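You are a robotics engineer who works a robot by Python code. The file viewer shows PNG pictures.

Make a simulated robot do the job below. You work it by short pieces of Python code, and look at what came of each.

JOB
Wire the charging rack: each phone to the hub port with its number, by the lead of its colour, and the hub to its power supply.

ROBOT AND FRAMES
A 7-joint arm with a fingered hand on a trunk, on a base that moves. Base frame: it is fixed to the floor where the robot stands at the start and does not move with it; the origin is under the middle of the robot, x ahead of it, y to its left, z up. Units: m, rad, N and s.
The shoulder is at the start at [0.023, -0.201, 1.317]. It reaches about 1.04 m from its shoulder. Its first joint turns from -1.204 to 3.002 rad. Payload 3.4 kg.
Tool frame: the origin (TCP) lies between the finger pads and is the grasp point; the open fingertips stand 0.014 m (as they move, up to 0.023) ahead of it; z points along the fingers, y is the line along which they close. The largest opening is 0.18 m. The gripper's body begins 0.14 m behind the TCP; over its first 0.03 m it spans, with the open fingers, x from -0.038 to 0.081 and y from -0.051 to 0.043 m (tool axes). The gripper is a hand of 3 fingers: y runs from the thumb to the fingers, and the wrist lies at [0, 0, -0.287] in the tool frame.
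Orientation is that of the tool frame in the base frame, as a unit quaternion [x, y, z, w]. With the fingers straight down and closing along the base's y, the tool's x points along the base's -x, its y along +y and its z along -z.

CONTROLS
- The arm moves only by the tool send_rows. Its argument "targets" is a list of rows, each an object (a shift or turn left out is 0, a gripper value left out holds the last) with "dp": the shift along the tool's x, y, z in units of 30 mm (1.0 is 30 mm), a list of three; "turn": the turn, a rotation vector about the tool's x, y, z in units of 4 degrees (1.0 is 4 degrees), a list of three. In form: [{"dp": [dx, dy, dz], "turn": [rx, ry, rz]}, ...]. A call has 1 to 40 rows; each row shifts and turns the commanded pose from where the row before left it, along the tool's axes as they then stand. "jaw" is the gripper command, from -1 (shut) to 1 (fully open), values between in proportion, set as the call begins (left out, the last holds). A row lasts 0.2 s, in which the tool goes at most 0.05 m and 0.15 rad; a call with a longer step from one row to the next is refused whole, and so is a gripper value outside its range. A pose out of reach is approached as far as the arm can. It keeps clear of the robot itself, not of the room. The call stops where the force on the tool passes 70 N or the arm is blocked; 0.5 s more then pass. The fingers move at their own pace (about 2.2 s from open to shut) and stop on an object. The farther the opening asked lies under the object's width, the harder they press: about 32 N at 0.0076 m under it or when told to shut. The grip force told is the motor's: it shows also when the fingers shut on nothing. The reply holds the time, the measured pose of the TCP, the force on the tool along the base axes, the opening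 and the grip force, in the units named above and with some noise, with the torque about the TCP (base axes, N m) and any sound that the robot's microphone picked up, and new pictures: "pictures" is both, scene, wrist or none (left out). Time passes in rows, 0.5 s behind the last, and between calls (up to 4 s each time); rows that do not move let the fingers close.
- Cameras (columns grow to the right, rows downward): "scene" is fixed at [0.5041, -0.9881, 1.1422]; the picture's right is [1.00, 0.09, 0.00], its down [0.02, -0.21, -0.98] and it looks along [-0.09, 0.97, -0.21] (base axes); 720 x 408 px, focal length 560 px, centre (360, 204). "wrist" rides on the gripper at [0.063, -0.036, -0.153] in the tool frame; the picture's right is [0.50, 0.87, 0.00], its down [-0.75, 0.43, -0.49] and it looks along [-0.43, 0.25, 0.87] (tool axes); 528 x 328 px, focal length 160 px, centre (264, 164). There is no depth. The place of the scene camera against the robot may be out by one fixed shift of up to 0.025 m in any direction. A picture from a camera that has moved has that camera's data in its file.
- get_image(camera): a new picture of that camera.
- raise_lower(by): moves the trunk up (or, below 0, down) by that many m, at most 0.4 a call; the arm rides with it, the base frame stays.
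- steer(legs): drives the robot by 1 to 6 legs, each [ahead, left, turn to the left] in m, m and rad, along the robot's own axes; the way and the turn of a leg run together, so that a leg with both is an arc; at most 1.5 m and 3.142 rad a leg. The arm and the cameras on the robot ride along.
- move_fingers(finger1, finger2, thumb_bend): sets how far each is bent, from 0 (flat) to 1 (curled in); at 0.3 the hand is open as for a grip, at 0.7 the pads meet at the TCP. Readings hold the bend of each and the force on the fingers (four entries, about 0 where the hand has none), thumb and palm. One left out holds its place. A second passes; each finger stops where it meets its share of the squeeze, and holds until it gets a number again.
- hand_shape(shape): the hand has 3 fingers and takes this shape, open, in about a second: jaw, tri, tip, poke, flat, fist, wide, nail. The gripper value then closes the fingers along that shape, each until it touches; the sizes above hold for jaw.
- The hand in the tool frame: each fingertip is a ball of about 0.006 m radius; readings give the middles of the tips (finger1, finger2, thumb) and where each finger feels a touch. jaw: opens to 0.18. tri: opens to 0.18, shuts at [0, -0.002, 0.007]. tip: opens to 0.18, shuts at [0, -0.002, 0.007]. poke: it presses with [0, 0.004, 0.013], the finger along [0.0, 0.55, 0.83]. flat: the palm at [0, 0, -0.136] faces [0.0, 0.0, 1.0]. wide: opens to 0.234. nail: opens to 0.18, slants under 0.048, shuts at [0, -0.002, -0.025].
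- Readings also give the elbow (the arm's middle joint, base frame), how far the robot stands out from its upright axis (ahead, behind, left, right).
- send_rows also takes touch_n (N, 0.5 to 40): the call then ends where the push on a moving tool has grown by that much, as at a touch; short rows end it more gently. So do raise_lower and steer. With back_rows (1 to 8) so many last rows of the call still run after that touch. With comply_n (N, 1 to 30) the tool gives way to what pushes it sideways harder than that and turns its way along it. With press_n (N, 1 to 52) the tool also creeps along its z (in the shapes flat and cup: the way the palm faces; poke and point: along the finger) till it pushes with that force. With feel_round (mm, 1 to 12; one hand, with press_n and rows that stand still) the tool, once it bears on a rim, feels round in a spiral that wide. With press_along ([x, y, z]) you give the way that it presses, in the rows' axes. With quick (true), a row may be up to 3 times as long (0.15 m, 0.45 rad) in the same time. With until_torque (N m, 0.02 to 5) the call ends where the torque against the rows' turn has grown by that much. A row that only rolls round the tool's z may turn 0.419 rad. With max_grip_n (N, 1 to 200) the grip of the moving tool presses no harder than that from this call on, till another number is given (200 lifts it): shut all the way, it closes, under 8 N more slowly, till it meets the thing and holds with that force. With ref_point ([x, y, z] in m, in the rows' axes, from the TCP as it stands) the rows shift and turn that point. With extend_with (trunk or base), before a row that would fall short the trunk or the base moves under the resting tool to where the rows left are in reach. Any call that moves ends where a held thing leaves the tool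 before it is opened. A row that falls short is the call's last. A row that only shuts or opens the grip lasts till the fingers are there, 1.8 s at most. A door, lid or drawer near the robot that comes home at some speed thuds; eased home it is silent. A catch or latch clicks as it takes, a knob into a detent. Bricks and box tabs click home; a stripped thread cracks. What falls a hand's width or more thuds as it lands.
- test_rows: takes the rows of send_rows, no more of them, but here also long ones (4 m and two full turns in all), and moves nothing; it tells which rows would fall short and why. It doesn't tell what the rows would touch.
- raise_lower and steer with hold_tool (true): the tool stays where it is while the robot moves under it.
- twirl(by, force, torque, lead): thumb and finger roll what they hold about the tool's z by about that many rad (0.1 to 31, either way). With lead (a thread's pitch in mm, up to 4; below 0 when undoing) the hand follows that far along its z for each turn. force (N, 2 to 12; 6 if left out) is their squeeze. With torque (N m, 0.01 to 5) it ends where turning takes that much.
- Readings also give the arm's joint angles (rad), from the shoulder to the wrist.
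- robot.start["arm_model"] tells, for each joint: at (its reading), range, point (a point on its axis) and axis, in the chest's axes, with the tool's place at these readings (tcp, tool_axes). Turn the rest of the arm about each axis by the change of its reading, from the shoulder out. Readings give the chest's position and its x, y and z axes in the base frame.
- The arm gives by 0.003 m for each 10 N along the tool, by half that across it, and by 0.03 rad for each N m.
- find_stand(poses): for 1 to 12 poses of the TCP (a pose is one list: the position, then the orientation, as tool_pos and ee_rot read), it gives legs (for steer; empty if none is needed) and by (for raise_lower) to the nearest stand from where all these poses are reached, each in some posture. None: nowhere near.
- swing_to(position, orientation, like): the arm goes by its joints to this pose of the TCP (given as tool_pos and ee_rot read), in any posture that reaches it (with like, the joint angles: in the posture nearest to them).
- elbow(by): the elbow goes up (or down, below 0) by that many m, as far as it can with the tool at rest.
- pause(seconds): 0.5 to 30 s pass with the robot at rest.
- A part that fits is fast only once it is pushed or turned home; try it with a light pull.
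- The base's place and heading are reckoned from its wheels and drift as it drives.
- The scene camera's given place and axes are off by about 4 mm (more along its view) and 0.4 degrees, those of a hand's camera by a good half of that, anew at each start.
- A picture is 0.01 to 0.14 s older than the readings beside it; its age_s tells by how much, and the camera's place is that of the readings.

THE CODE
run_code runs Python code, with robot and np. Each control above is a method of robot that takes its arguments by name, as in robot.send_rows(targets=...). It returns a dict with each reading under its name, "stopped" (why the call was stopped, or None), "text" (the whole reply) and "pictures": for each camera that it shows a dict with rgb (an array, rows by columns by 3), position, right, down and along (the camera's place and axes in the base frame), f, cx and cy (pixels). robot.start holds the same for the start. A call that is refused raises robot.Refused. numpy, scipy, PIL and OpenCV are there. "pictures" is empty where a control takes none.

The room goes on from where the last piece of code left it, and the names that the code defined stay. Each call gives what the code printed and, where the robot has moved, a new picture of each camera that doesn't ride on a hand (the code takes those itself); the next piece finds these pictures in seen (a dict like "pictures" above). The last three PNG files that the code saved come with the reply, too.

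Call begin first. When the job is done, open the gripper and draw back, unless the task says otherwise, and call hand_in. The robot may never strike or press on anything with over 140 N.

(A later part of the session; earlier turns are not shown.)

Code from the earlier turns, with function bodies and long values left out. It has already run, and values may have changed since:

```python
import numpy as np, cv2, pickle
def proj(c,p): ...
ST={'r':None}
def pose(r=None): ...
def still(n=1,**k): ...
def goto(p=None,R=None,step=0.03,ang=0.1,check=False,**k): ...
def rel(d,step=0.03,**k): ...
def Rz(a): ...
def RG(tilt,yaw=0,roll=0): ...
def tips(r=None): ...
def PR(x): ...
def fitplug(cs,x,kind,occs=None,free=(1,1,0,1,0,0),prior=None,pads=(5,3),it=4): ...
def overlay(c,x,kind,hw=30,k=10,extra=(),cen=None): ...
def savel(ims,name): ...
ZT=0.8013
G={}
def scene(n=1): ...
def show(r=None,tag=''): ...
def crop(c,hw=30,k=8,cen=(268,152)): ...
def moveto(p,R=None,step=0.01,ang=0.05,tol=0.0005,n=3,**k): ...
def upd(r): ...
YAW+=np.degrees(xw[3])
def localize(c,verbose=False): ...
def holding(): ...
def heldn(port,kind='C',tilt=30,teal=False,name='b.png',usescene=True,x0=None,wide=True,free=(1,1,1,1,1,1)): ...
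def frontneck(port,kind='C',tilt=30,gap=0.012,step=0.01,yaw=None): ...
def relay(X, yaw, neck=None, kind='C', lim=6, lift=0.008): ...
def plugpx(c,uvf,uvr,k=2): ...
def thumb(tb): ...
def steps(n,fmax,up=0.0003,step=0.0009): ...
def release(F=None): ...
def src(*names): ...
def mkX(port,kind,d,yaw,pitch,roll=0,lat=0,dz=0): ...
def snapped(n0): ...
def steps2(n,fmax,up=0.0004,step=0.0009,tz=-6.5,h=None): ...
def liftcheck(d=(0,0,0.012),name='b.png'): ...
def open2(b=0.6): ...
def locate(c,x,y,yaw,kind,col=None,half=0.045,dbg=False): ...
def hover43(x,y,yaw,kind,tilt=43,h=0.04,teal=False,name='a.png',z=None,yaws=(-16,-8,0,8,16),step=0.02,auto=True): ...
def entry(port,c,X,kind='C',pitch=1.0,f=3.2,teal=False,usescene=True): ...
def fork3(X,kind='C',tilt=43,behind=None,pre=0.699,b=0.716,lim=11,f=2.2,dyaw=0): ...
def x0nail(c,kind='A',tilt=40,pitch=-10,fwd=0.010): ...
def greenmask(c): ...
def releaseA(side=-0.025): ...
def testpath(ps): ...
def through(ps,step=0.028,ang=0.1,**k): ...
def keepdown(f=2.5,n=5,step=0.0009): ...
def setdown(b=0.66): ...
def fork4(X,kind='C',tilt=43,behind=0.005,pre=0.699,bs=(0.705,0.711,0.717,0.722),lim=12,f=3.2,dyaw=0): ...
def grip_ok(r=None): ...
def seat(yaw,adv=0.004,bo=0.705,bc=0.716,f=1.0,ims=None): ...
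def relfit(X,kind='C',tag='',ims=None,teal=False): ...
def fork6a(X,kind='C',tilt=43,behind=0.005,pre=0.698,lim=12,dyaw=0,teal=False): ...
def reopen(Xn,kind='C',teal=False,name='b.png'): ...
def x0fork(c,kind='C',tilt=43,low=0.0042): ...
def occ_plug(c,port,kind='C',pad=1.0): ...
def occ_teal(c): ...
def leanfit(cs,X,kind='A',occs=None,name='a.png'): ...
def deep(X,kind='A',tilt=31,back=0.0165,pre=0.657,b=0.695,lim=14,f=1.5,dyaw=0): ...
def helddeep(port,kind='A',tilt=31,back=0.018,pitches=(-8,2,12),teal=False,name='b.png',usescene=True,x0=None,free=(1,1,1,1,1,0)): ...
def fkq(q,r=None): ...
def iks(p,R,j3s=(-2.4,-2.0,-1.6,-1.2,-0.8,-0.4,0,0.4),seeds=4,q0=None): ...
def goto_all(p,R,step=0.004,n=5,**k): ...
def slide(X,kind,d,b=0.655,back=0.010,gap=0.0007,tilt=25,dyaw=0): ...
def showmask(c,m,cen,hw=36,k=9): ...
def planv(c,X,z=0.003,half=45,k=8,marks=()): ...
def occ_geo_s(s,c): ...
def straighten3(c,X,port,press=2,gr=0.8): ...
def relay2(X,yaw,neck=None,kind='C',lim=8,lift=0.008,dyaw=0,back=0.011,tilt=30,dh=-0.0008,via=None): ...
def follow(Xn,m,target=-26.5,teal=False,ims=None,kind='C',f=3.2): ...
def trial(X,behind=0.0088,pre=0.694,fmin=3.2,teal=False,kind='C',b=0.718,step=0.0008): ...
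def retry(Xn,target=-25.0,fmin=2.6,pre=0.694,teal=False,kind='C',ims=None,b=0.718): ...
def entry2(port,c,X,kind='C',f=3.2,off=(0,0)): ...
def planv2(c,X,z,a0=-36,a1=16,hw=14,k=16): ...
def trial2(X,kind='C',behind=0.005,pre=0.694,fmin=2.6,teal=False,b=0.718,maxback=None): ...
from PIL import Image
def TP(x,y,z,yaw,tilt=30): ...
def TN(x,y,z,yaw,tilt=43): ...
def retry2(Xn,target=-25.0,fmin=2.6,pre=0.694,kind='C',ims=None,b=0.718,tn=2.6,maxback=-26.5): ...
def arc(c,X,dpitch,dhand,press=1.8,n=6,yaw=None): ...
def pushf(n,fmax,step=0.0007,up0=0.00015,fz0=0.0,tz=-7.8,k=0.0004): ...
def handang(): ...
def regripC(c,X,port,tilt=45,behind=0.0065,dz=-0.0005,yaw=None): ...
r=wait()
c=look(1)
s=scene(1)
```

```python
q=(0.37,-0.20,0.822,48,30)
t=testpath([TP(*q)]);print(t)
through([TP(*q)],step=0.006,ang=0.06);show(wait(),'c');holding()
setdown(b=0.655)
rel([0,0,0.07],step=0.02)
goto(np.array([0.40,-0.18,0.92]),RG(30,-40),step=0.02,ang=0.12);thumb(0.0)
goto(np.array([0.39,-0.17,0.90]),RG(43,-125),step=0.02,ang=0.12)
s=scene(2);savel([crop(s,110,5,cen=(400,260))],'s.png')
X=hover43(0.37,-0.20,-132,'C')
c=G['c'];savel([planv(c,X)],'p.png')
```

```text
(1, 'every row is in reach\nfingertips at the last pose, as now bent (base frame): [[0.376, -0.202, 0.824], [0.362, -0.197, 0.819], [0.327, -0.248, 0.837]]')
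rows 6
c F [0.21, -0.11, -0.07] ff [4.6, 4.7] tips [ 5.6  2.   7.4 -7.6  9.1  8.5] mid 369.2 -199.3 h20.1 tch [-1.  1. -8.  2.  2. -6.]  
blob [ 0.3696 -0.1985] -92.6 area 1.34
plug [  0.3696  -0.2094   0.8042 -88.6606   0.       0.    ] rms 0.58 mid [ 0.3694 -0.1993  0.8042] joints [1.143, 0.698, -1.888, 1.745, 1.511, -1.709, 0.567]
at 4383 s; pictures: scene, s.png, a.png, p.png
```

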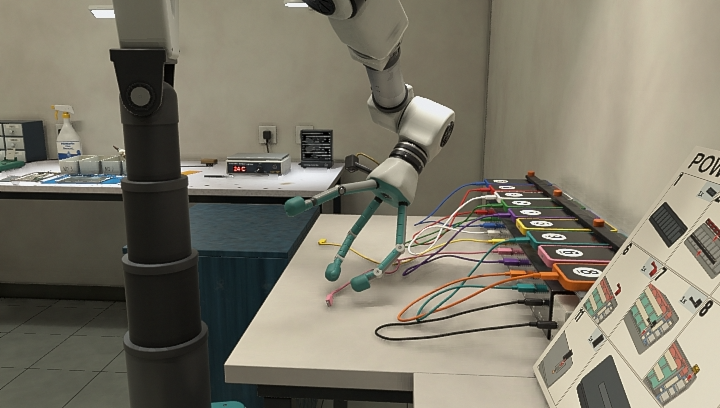

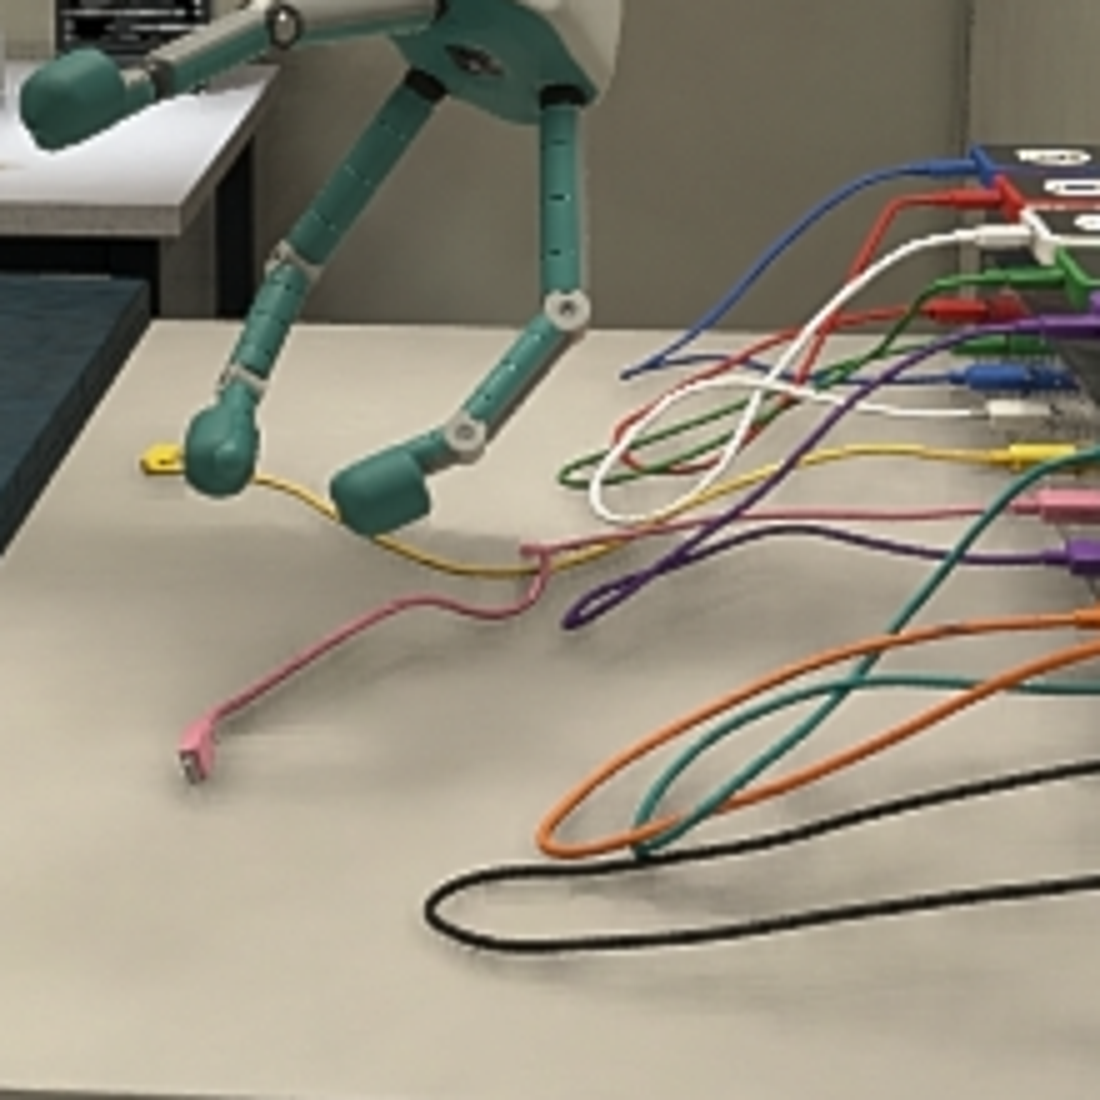

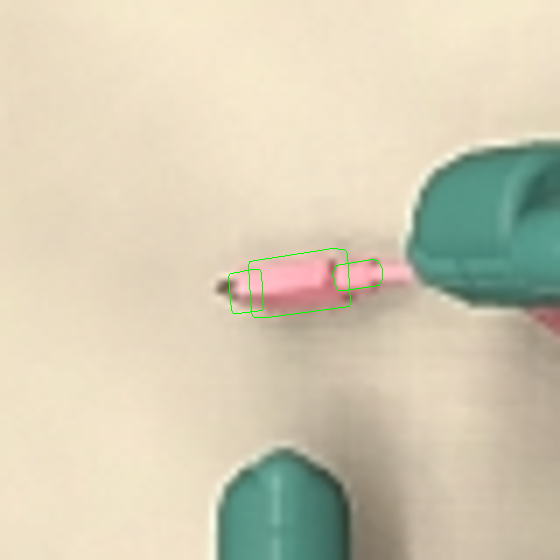

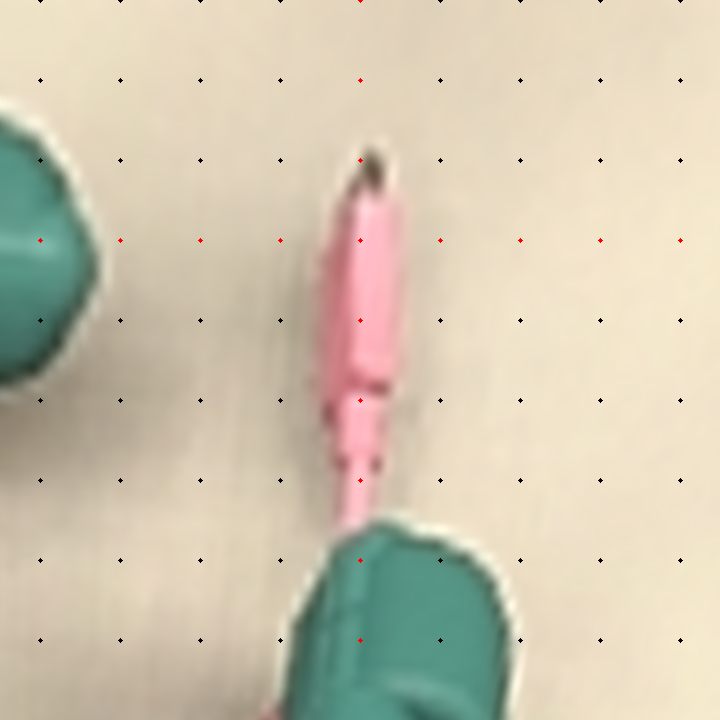

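```python
goto(pose()[0]+[-0.012,0.006,0.006],RG(35,-92),step=0.01,ang=0.07);still(2)
s=scene(3);c=look(2)
best=None
for ro in (50,70,90,110,130):
    x0=np.array([0.3694,-0.2105,ZT+0.0058,-92,0,ro])
    Xf,rms=fitplug([c,s],x0,'C',[occ_teal(c),occ_teal(s)],pads=(4,3),free=(1,1,1,1,1,1));print(ro,Xf,rms)
    if best is None or rms<best[0]: best=(rms,Xf)
Xf=best[1]
savel([overlay(c,Xf,'C'),overlay(s,Xf,'C',hw=20,k=15)],'a.png')
```

```text
50 [  0.3706  -0.2104   0.8084 -93.8834  -0.3928  88.4236] 0.523020455625221
70 [  0.3694  -0.2094   0.8072 -89.5091   3.4667 107.9268] 0.412552644560369
90 [  0.369   -0.2093   0.807  -88.9931   2.3829 100.8052] 0.3939200080212705
110 [  0.3693  -0.2092   0.8072 -89.086    3.6914 107.151 ] 0.40309316443688126
130 [  0.3696  -0.2096   0.8073 -89.3833   3.8395 109.6195] 0.41387989208906956
at 4386 s; pictures: scene, a.png
```

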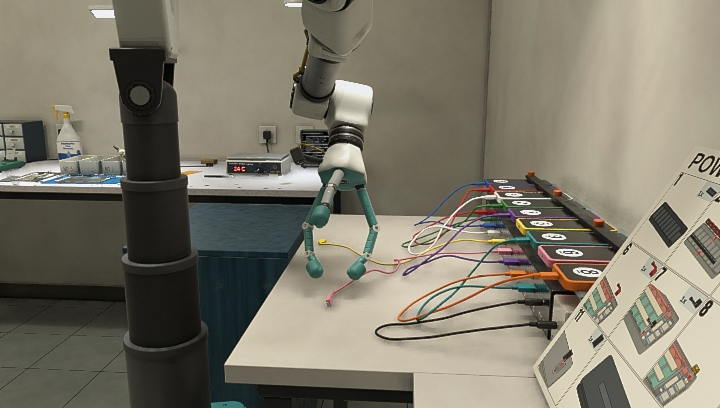

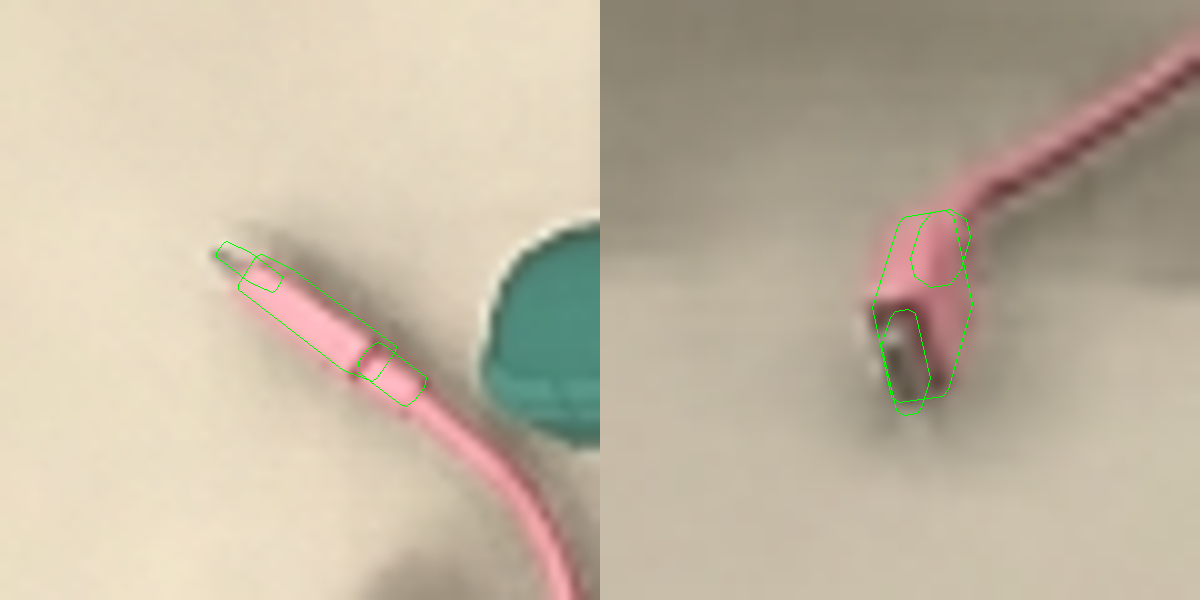

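```python
open2(0.6);R=RG(30,-90);t2=np.array(ST['r']['fingertips'])[1]
mid=Xf[:3]-PR(Xf)[:,0]*0.011
T=np.array([mid[0]+0.014,mid[1],ZT+0.0148])
goto(T-R@t2+[0,0,0.012],R,step=0.008,ang=0.05);moveto(T-R@t2,R,step=0.003,tol=0.0007,n=2);show(wait(),'beside')
rel([-0.02,0,-0.001],step=0.0015,touch_n=2.0);show(wait(),'over')
s=scene(2);im1=crop(s,25,10,cen=tuple(int(v) for v in proj(s,mid)))
rel([0,0,0.02],step=0.004);still(2)
s=scene(2);im2=crop(s,25,10,cen=tuple(int(v) for v in proj(s,mid)));savel([im1,im2],'s.png')
X=hover43(mid[0]-0.006,mid[1],-92,'C')
```

```text
beside F [0.09, 0.03, -0.14] ff [0.0, 0.0] tips [ 25.7  14.6   6.7 -25.1  13.9   7.4] mid 357.1 -197.4 h15.5 tch [nan nan nan nan nan nan]  
over F [0.24, -0.3, -0.05] ff [0.0, 0.1] tips [ 25.7  14.6   6.7 -25.1  13.9   7.4] mid 337.3 -197.4 h12.8 tch [nan nan nan nan nan nan]  
blob [ 0.3582 -0.1965] -105.0 area 1.72
plug [   0.3547   -0.208     0.8042 -106.5271    0.        0.    ] rms 0.45 mid [ 0.3576 -0.1983  0.8042] joints [1.138, 0.621, -2.114, 2.061, 1.115, -1.803, 0.414]
at 4399 s; pictures: scene, s.png, a.png
```

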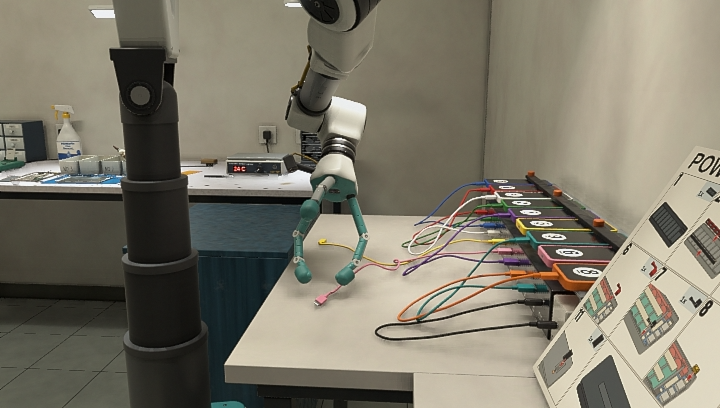

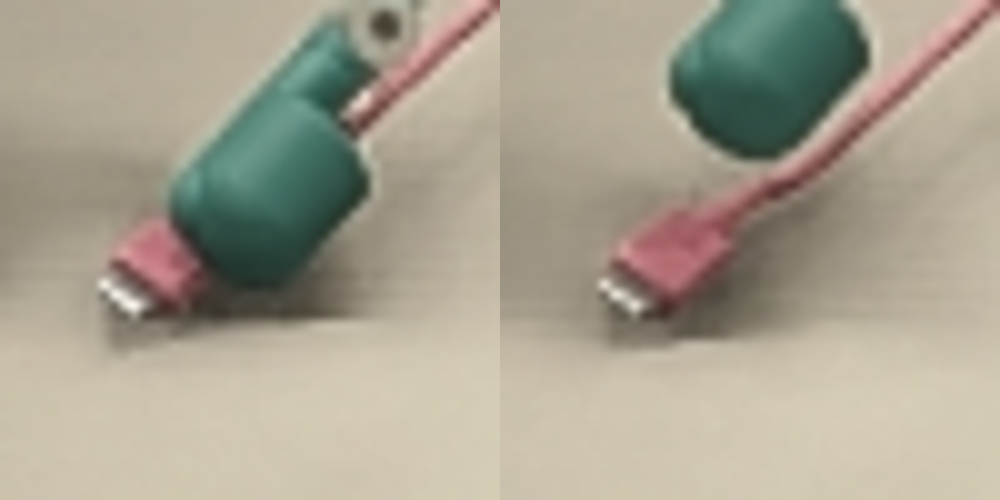

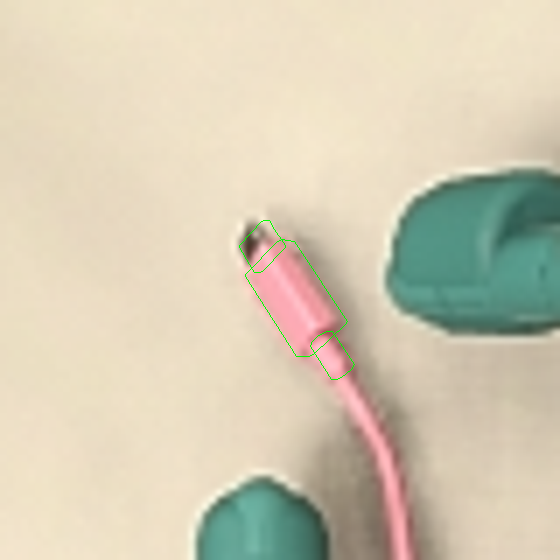

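```python
def fit2(X,rolls=(0,),kind='C',name='a.png'):
    s=scene(3);c=look(2);best=None
    for ro in rolls:
        x0=X.copy();x0[5]=ro;x0[2]=ZT+0.0029+0.004*abs(np.sin(np.radians(ro)))
        Xf,rms=fitplug([c,s],x0,kind,[occ_teal(c),occ_teal(s)],pads=(4,3),free=(1,1,1,1,1,1));print(ro,Xf,'%.3f'%rms)
        if best is None or rms<best[0]: best=(rms,Xf)
    Xf=best[1];savel([overlay(c,Xf,kind),overlay(s,Xf,kind,hw=20,k=15)],name);return Xf
Xf=fit2(X,(-30,-15),name='c.png')
R=RG(30,Xf[3]);t2=np.array(ST['r']['fingertips'])[1]
mid=Xf[:3]-PR(Xf)[:,0]*0.010;right=-Rz(Xf[3])[:,1]
T=np.r_[(mid+right*0.0075)[:2],ZT+0.026]
goto(T-R@t2,R,step=0.008,ang=0.05);moveto(T-R@t2,R,step=0.003,tol=0.0007,n=2)
rel([0,0,-0.016],step=0.001,touch_n=2.0);show(wait(),'press');upd(robot.pause(seconds=2))
s=scene(2);im1=crop(s,25,10,cen=tuple(int(v) for v in proj(s,mid)))
rel([0,0,0.02],step=0.003);still(2)
s=scene(2);im2=crop(s,25,10,cen=tuple(int(v) for v in proj(s,mid)));savel([im1,im2],'s.png')
X=hover43(mid[0],mid[1],Xf[3],'C');Xf=fit2(X,(-20,0))
```

```text
-30 [   0.3542   -0.2085    0.806  -104.4039    6.3634  -18.5379] 0.445
-15 [   0.3542   -0.2084    0.8059 -103.977     6.2876  -16.6159] 0.445
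press F [-0.28, 0.5, -0.16] ff [0.1, 0.3] tips [ 25.7  14.6   6.7 -25.1  13.9   7.4] mid 324.5 -189.7 h10.6 tch [nan nan nan nan nan nan]  
blob [ 0.3579 -0.1948] -98.1 area 1.60
plug [  0.3562  -0.2063   0.8042 -99.5908   0.       0.    ] rms 0.25 mid [ 0.3579 -0.1964  0.8042] joints [1.143, 0.641, -2.033, 1.995, 1.255, -1.784, 0.492]
-20 [   0.3559   -0.2059    0.8052 -100.1515   -2.126    -0.3787] 0.299
0 [  0.3562  -0.2064   0.8042 -98.944    1.1866   2.7848] 0.312
at 4413 s; pictures: scene, c.png, s.png, a.png
```

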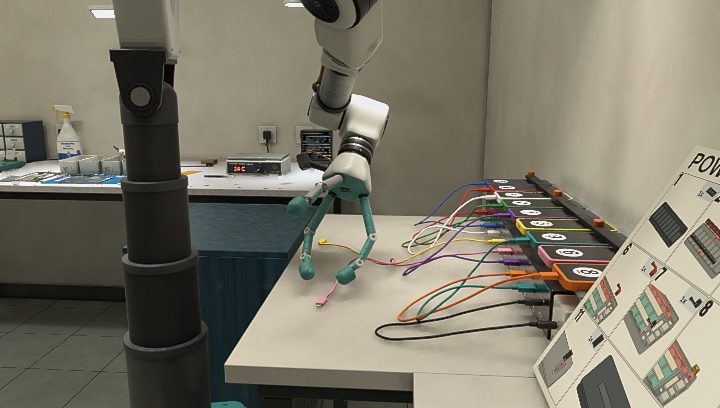

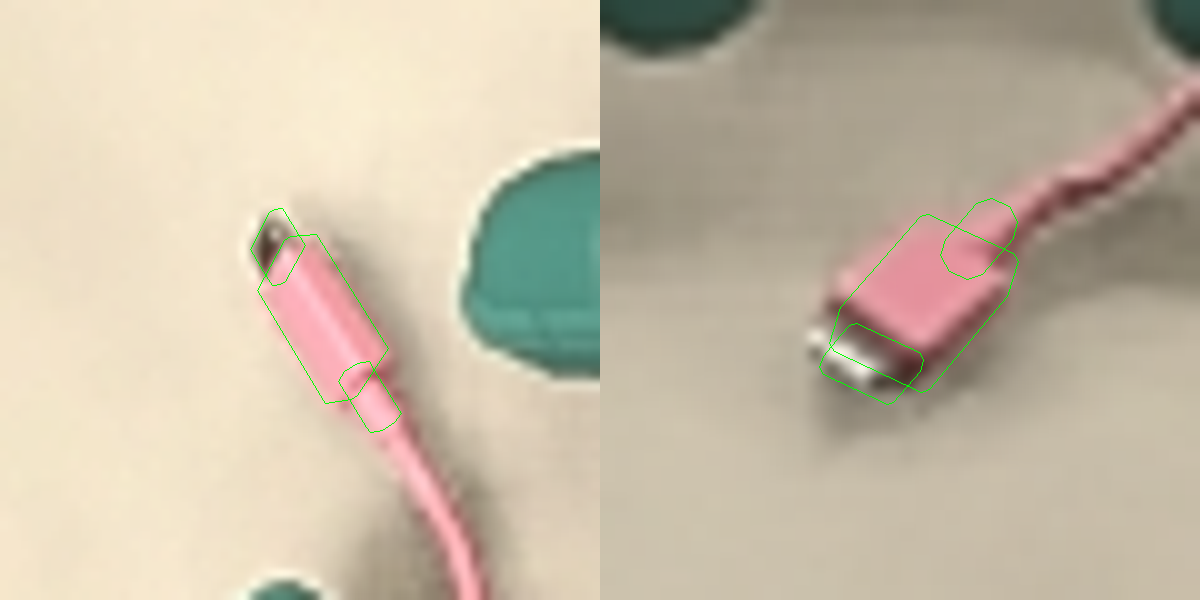

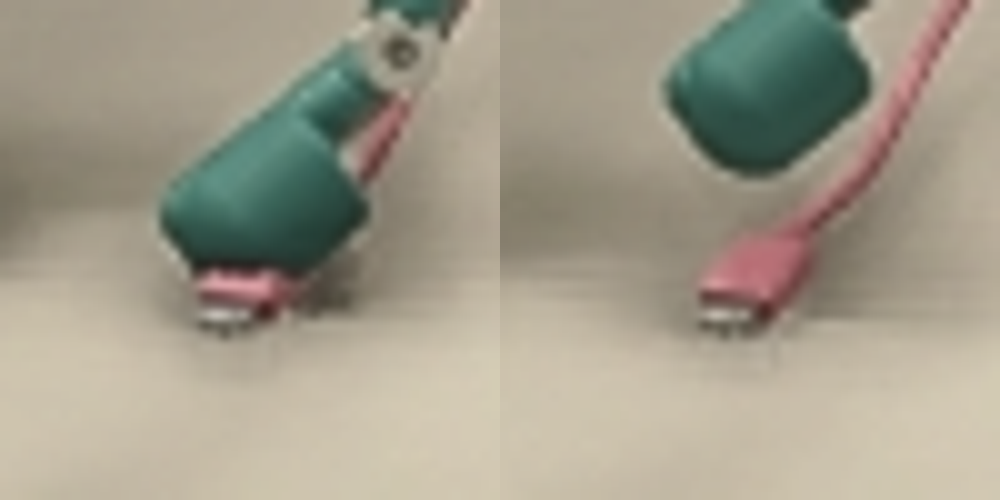

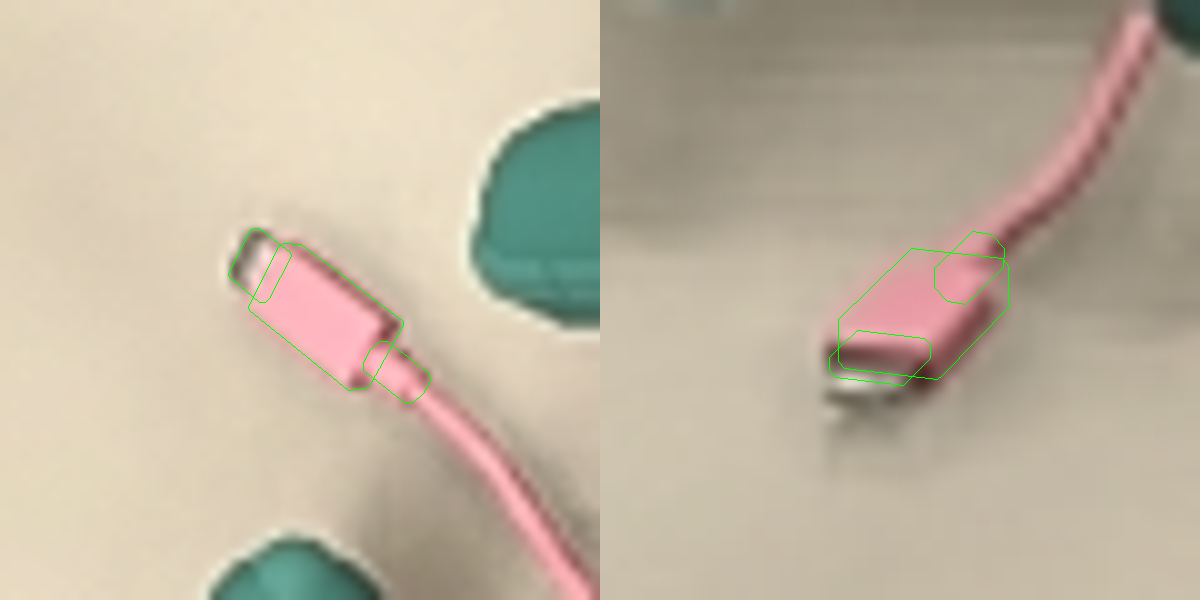

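```python
Xn,ok=trial2(X,behind=0.005,pre=0.694,fmin=2.6,maxback=-26.3)
```

```text
above: mid in plug [-25.7   0.8  15.8] dyaw 2 moved 0.5 | sep 16.3 off -0.4 h 15.6 Fz -0.1 ff [0.1, 0.1]
touch: mid in plug [-27.3   0.5   5.7] dyaw 1 moved 2.8 | sep 14.0 off -0.6 h 5.3 Fz 1.6 ff [1.1, 0.3]
d0 F [0.28, -0.5, 4.22] ff [3.4, 2.3] tips [ 7.7  3.9  7.  -6.7  5.   7.3] mid 360.9 -180.5 h5.3 tch [ 2. -2. -9. -3. -2. -6.]  
down: mid in plug [-26.9   0.9   6.3] dyaw 0 moved -2.0 | sep 14.4 off 0.5 h 5.3 Fz 4.2 ff [3.4, 2.3]
at 4424 s; pictures: scene, a.png
```

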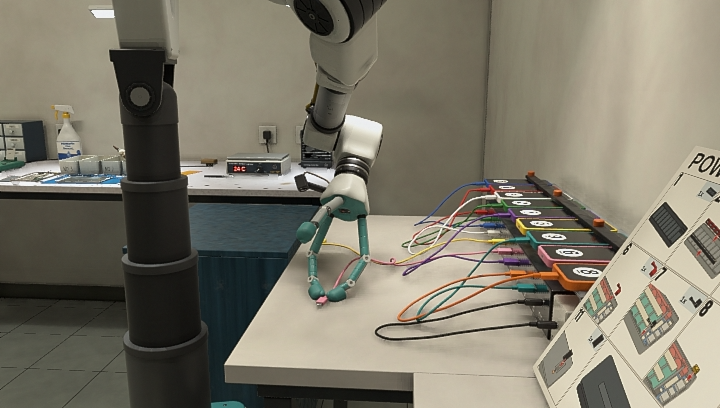

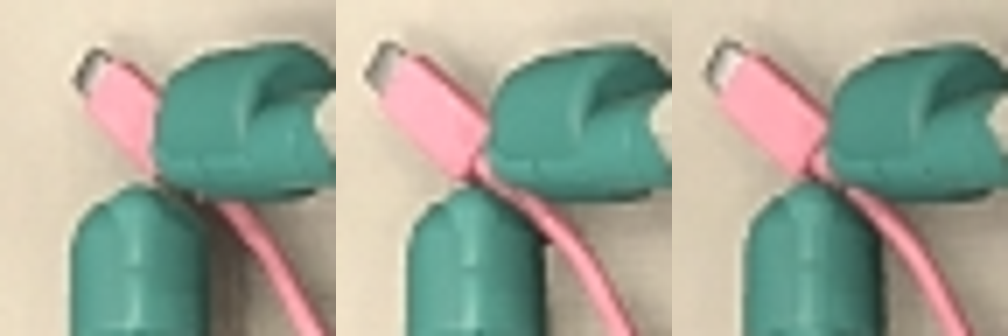

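```python
ims=[];Xn,ok=retry2(Xn,target=-25.2,ims=ims);savel(ims,'a.png')
if ok: liftcheck((0,0,0.01))
```

```text
!! stopped in row 3: the held thing left the tool; the commanded pose is now the measured one
STOPPED stopped in row 3: the held thing left the tool; the commanded pose is now the measured one
open: mid in plug [-28.    0.5  10.6] dyaw -1 moved 1.2 | sep 15.8 off -0.4 h 10.5 Fz -0.6 ff [0.1, 0.0]
touch: mid in plug [-25.6   1.1   5.6] dyaw 2 moved 1.1 | sep 14.5 off 0.5 h 5.0 Fz 4.0 ff [1.9, 2.4]
closed F [-0.15, 0.02, -0.33] ff [5.8, 5.8] tips [ 4.9  1.4  6.7 -4.9  1.   6.5] mid 360.1 -185.9 h7.6 tch [ 1. -3. -5. -3. -3. -6.]  
ok True
closed: mid in plug [-29.8  -0.    5.7] dyaw 1 moved 4.3 | sep 9.8 off 0.0 h 7.6 Fz -0.3 ff [5.8, 5.8]
lift F [-0.06, -0.14, 0.15] ff [6.1, 5.8] tips [ 4.9  1.4  6.7 -4.9  1.   6.5] mid 360.7 -185.9 h17.3 tch [ 2. -3. -5. -2. -2. -6.]
at 4434 s; pictures: scene, a.png, b.png
```

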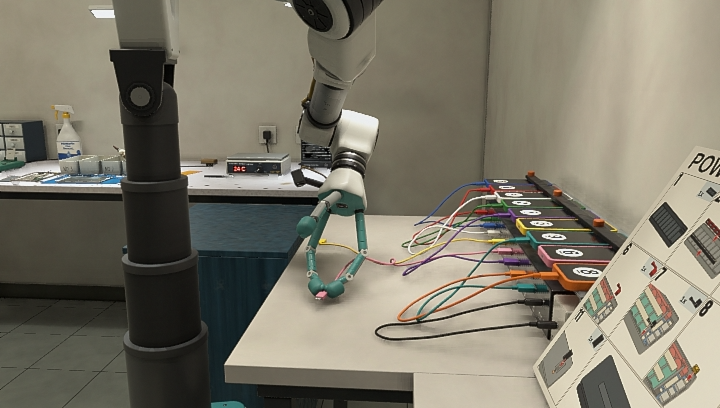

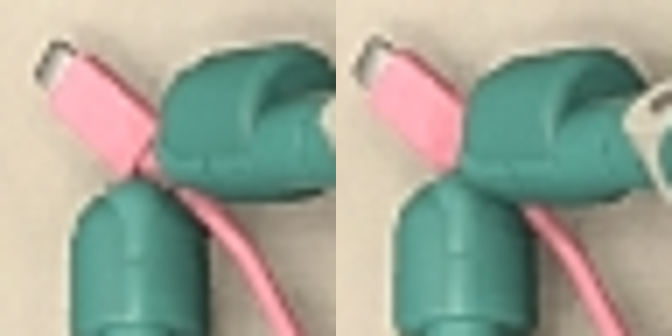

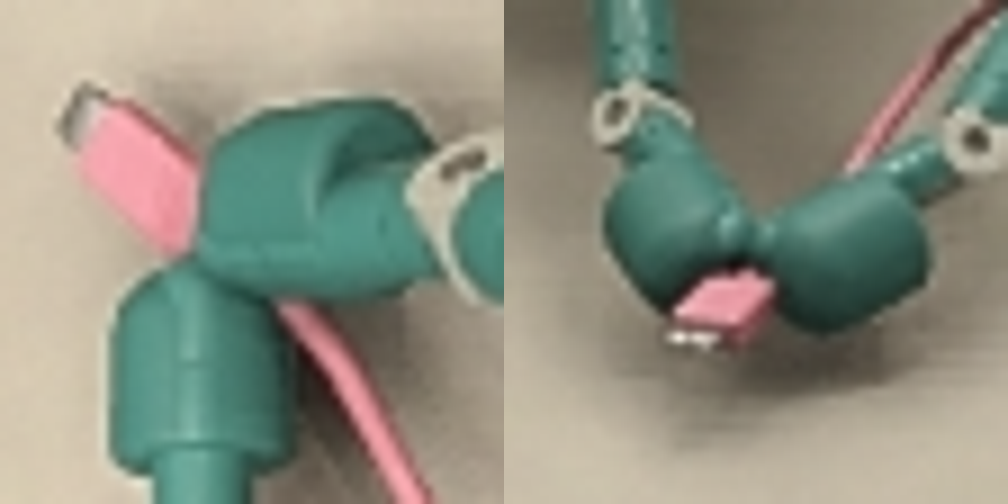

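```python
m=tips()[:2].mean(0)
for yw in (-80,-60):
    through([TN(m[0],m[1]-0.004,ZT+0.021,yw)],step=0.006,ang=0.05);show(wait(),'t%d'%yw);holding()
for q in [(0.375,-0.195,0.85,-50),(0.41,-0.205,0.88,-35),(0.47,-0.22,0.895,-18)]:
    t=testpath([TN(*q)])
    if 'every row' not in t[1]: print(t);break
    through([TN(*q)],step=0.006,ang=0.05);show(wait(),'c');holding()
c=look(1);s=scene(1)
Image.fromarray(c['rgb']).resize((1584,984),Image.LANCZOS).save('w.png')
savel([crop(s,130,4,cen=(450,270))],'s.png');print(ST['r']['joint angles'],ST['r']['elbow'])
```

```text
rows 7
t-80 F [0.21, -0.23, 0.15] ff [5.9, 6.0] tips [ 4.9  1.4  6.7 -4.9  1.   6.5] mid 359.7 -190.4 h22.2 tch [ 2. -3. -6. -1. -2. -5.]  
rows 8
t-60 F [-0.17, 0.13, 0.11] ff [6.0, 6.1] tips [ 4.9  1.4  6.7 -4.9  1.   6.5] mid 362.4 -191.8 h22.1 tch [ 3. -2. -5. -0. -4. -5.]  
rows 6
c F [0.16, 0.03, -0.19] ff [6.1, 6.3] tips [ 4.9  1.4  6.7 -4.9  1.   6.5] mid 374.6 -195.6 h48.8 tch [ 4. -1. -6. -0. -3. -6.]  
rows 9
c F [-0.12, -0.11, -0.4] ff [6.0, 6.3] tips [ 4.9  1.4  6.7 -4.9  1.   6.5] mid 412.0 -206.7 h77.7 tch [ 3. -0. -6.  0. -2. -6.]  
rows 11
c F [-0.06, 0.52, 0.12] ff [6.1, 6.4] tips [ 4.9  1.4  6.7 -4.9  1.   6.5] mid 469.9 -220.7 h95.3 tch [ 4.  1. -6.  2. -3. -5.]  
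[0.963, 1.199, -2.159, 2.304, -0.164, -1.478, -0.833] [0.2736, -0.4689, 1.292]
at 4447 s; pictures: scene, w.png, s.png
```

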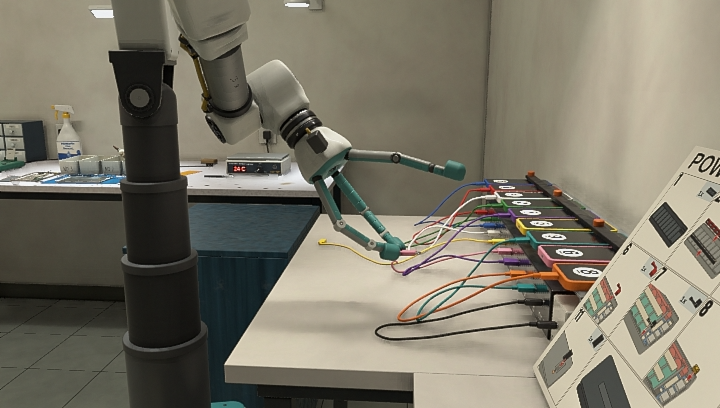

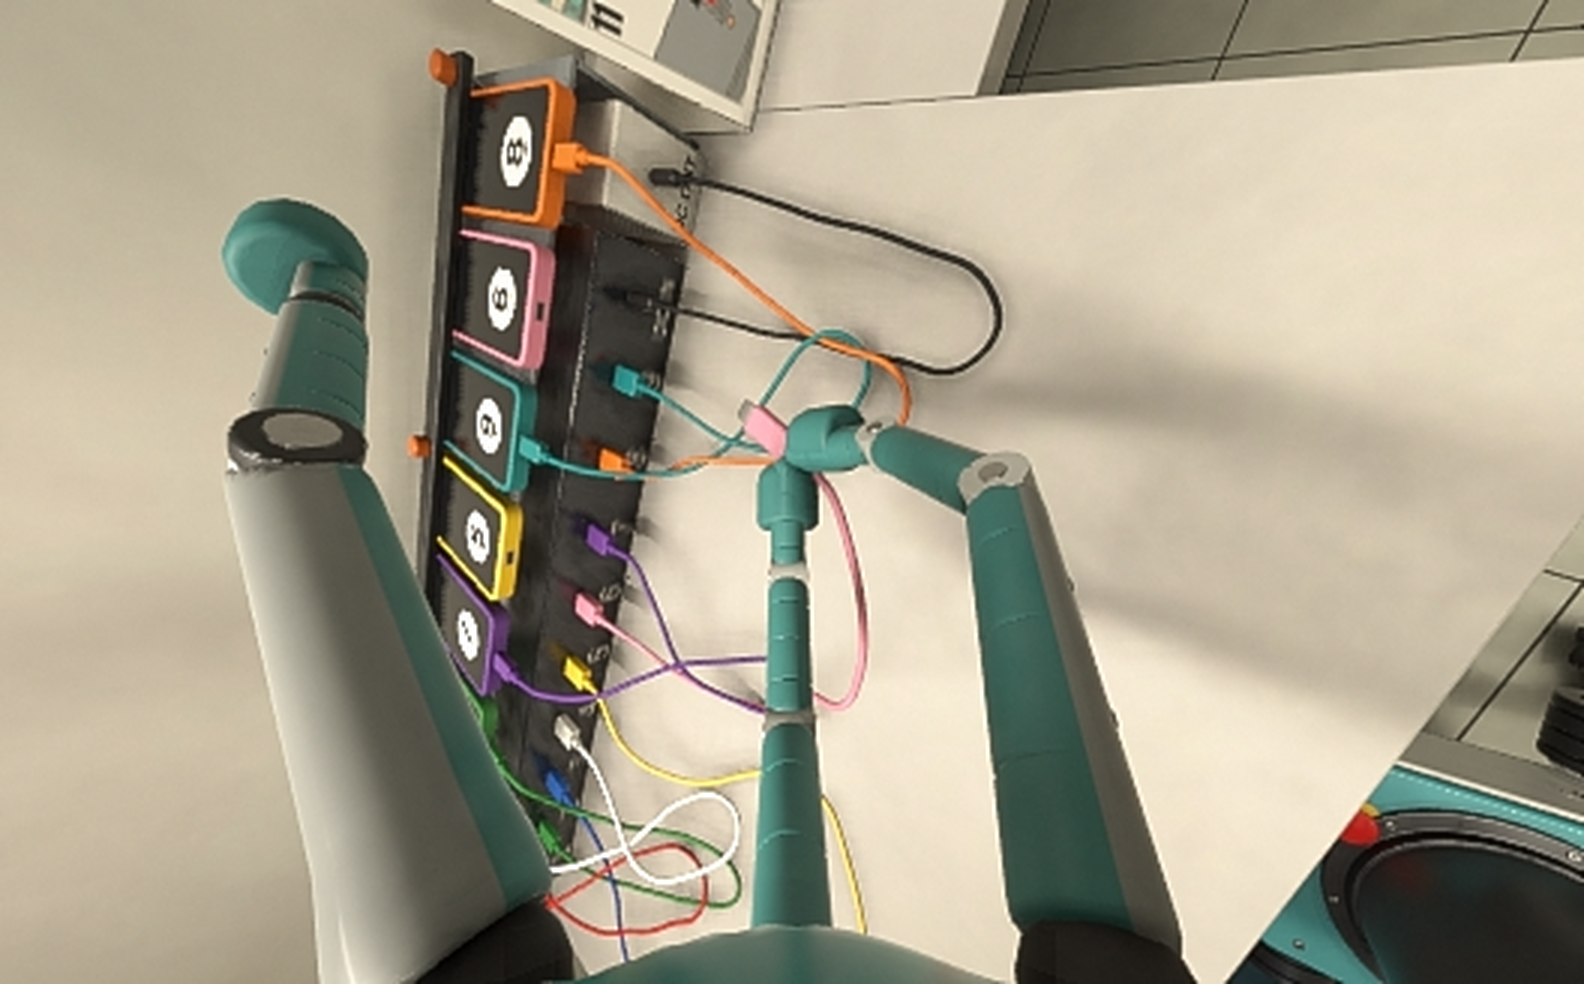

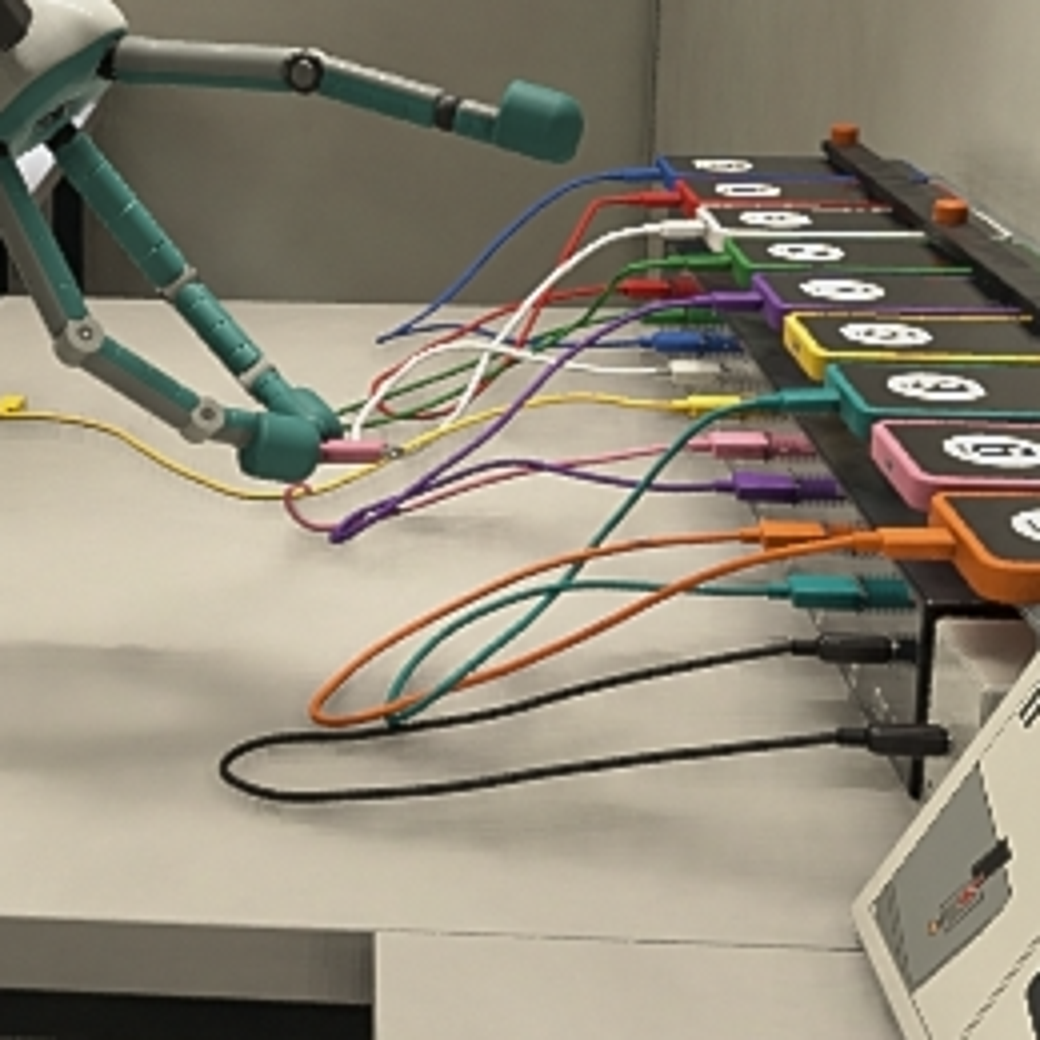

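```python
port='pink';G['low']=0.0045
for q in [(0.53,-0.232,0.903,-6),(0.58,-0.237,0.904,YAW)]:
    through([TN(*q)],step=0.006,ang=0.05);show(wait(),'c');holding()
frontneck(port,tilt=43,gap=0.015,step=0.005);holding()
s=scene(1);savel([crop(s,110,4,cen=(470,270))],'s.png')
c=localize(look(2)); c,X=heldn(port,tilt=43,x0=x0fork(c))
print('tips in plug',(PR(X).T@(tips()[:2].mean(0)-pose()[0]+c['p']-X[:3])*1000).round(1))
```

```text
rows 11
c F [0.17, 0.05, -0.57] ff [6.1, 6.5] tips [ 4.9  1.4  6.7 -4.9  1.   6.5] mid 532.7 -232.2 h103.2 tch [ 3.  2. -6.  2. -2. -6.]  
rows 9
c F [-0.15, -0.01, -0.01] ff [6.1, 6.2] tips [ 4.9  1.4  6.7 -6.4  1.3  5.9] mid 581.3 -236.9 h103.9 tch [ 3.  3. -6.  2. -3. -6.]  
front F [0.29, -0.01, -0.08] ff [6.0, 6.3] tips [ 4.9  1.4  6.7 -6.4  1.3  5.9] mid 621.6 -235.6 h102.5 tch [ 3.  3. -6.  2. -3. -5.]  
heldn tip [-13.4   1.8   4.2] [ 0.2 -8.6 -1.3] rms 0.51 pinch [-27.4  -0.3   1.1]
tips in plug [-26.7  -0.4   5.6]
at 4456 s; pictures: scene, s.png, b.png
```

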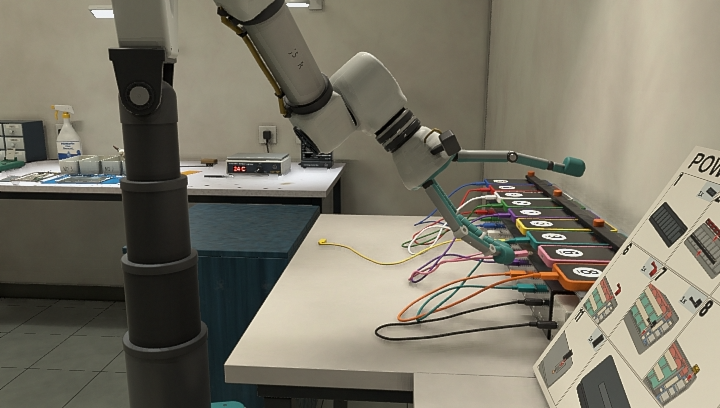

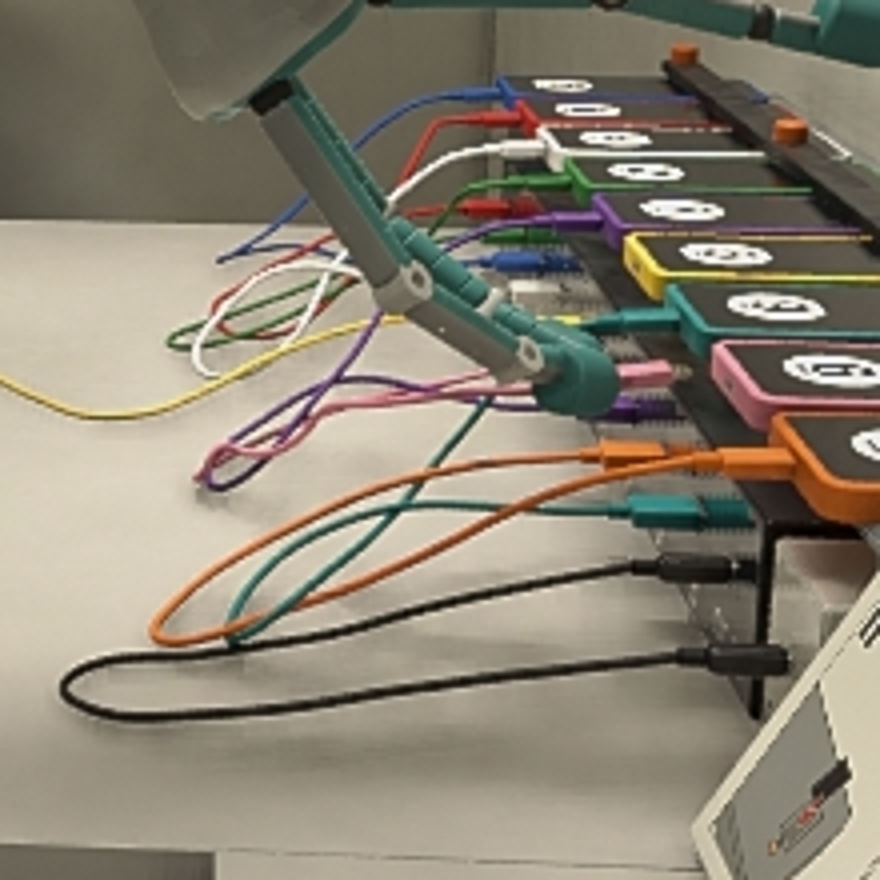

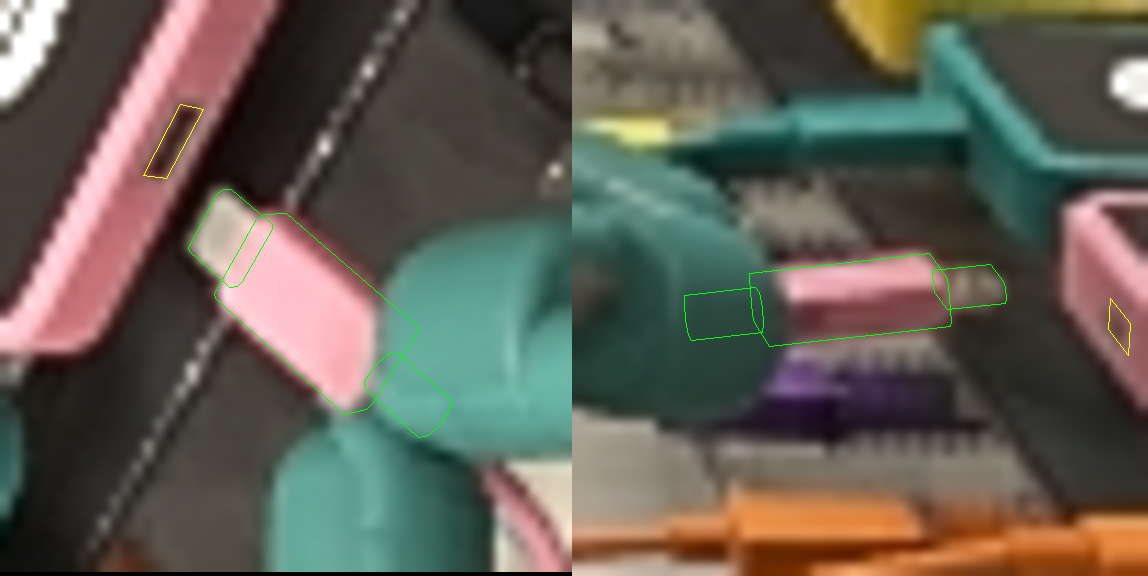

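```python
c,X=entry(port,c,X,pitch=1.0,f=1.8)
print(handang())
```

```text
heldn tip [-3.8 -1.  -0.4] [0.7 0.5 0.1] rms 0.44 pinch [-26.6  -0.3   1. ]
appr [-2.6  0.3  0.1]
touch F [-0.64, 0.32, 0.24] ff [6.4, 6.6] tips [ 5.4  2.1  6.  -6.4  1.3  5.9] mid 633.9 -238.2 h103.9 tch [ 3.  3. -6.  2. -2. -7.]  
p0 F [-0.88, 0.15, -0.57] ff [6.5, 6.8] tips [ 5.4  2.1  6.  -6.4  1.3  5.9] mid 633.9 -238.2 h103.8 tch [ 3.  3. -6.  1. -2. -7.]  
p1 F [-1.89, 0.37, -0.44] ff [6.6, 7.0] tips [ 5.4  2.1  6.  -6.5  2.5  6.1] mid 634.6 -238.8 h103.8 tch [ 3.  3. -6.  2. -2. -6.]  
pred [0.2 0.  1.1]
[  0.8 -33.9   1.1]
at 4463 s; pictures: scene, b.png, a.png
```

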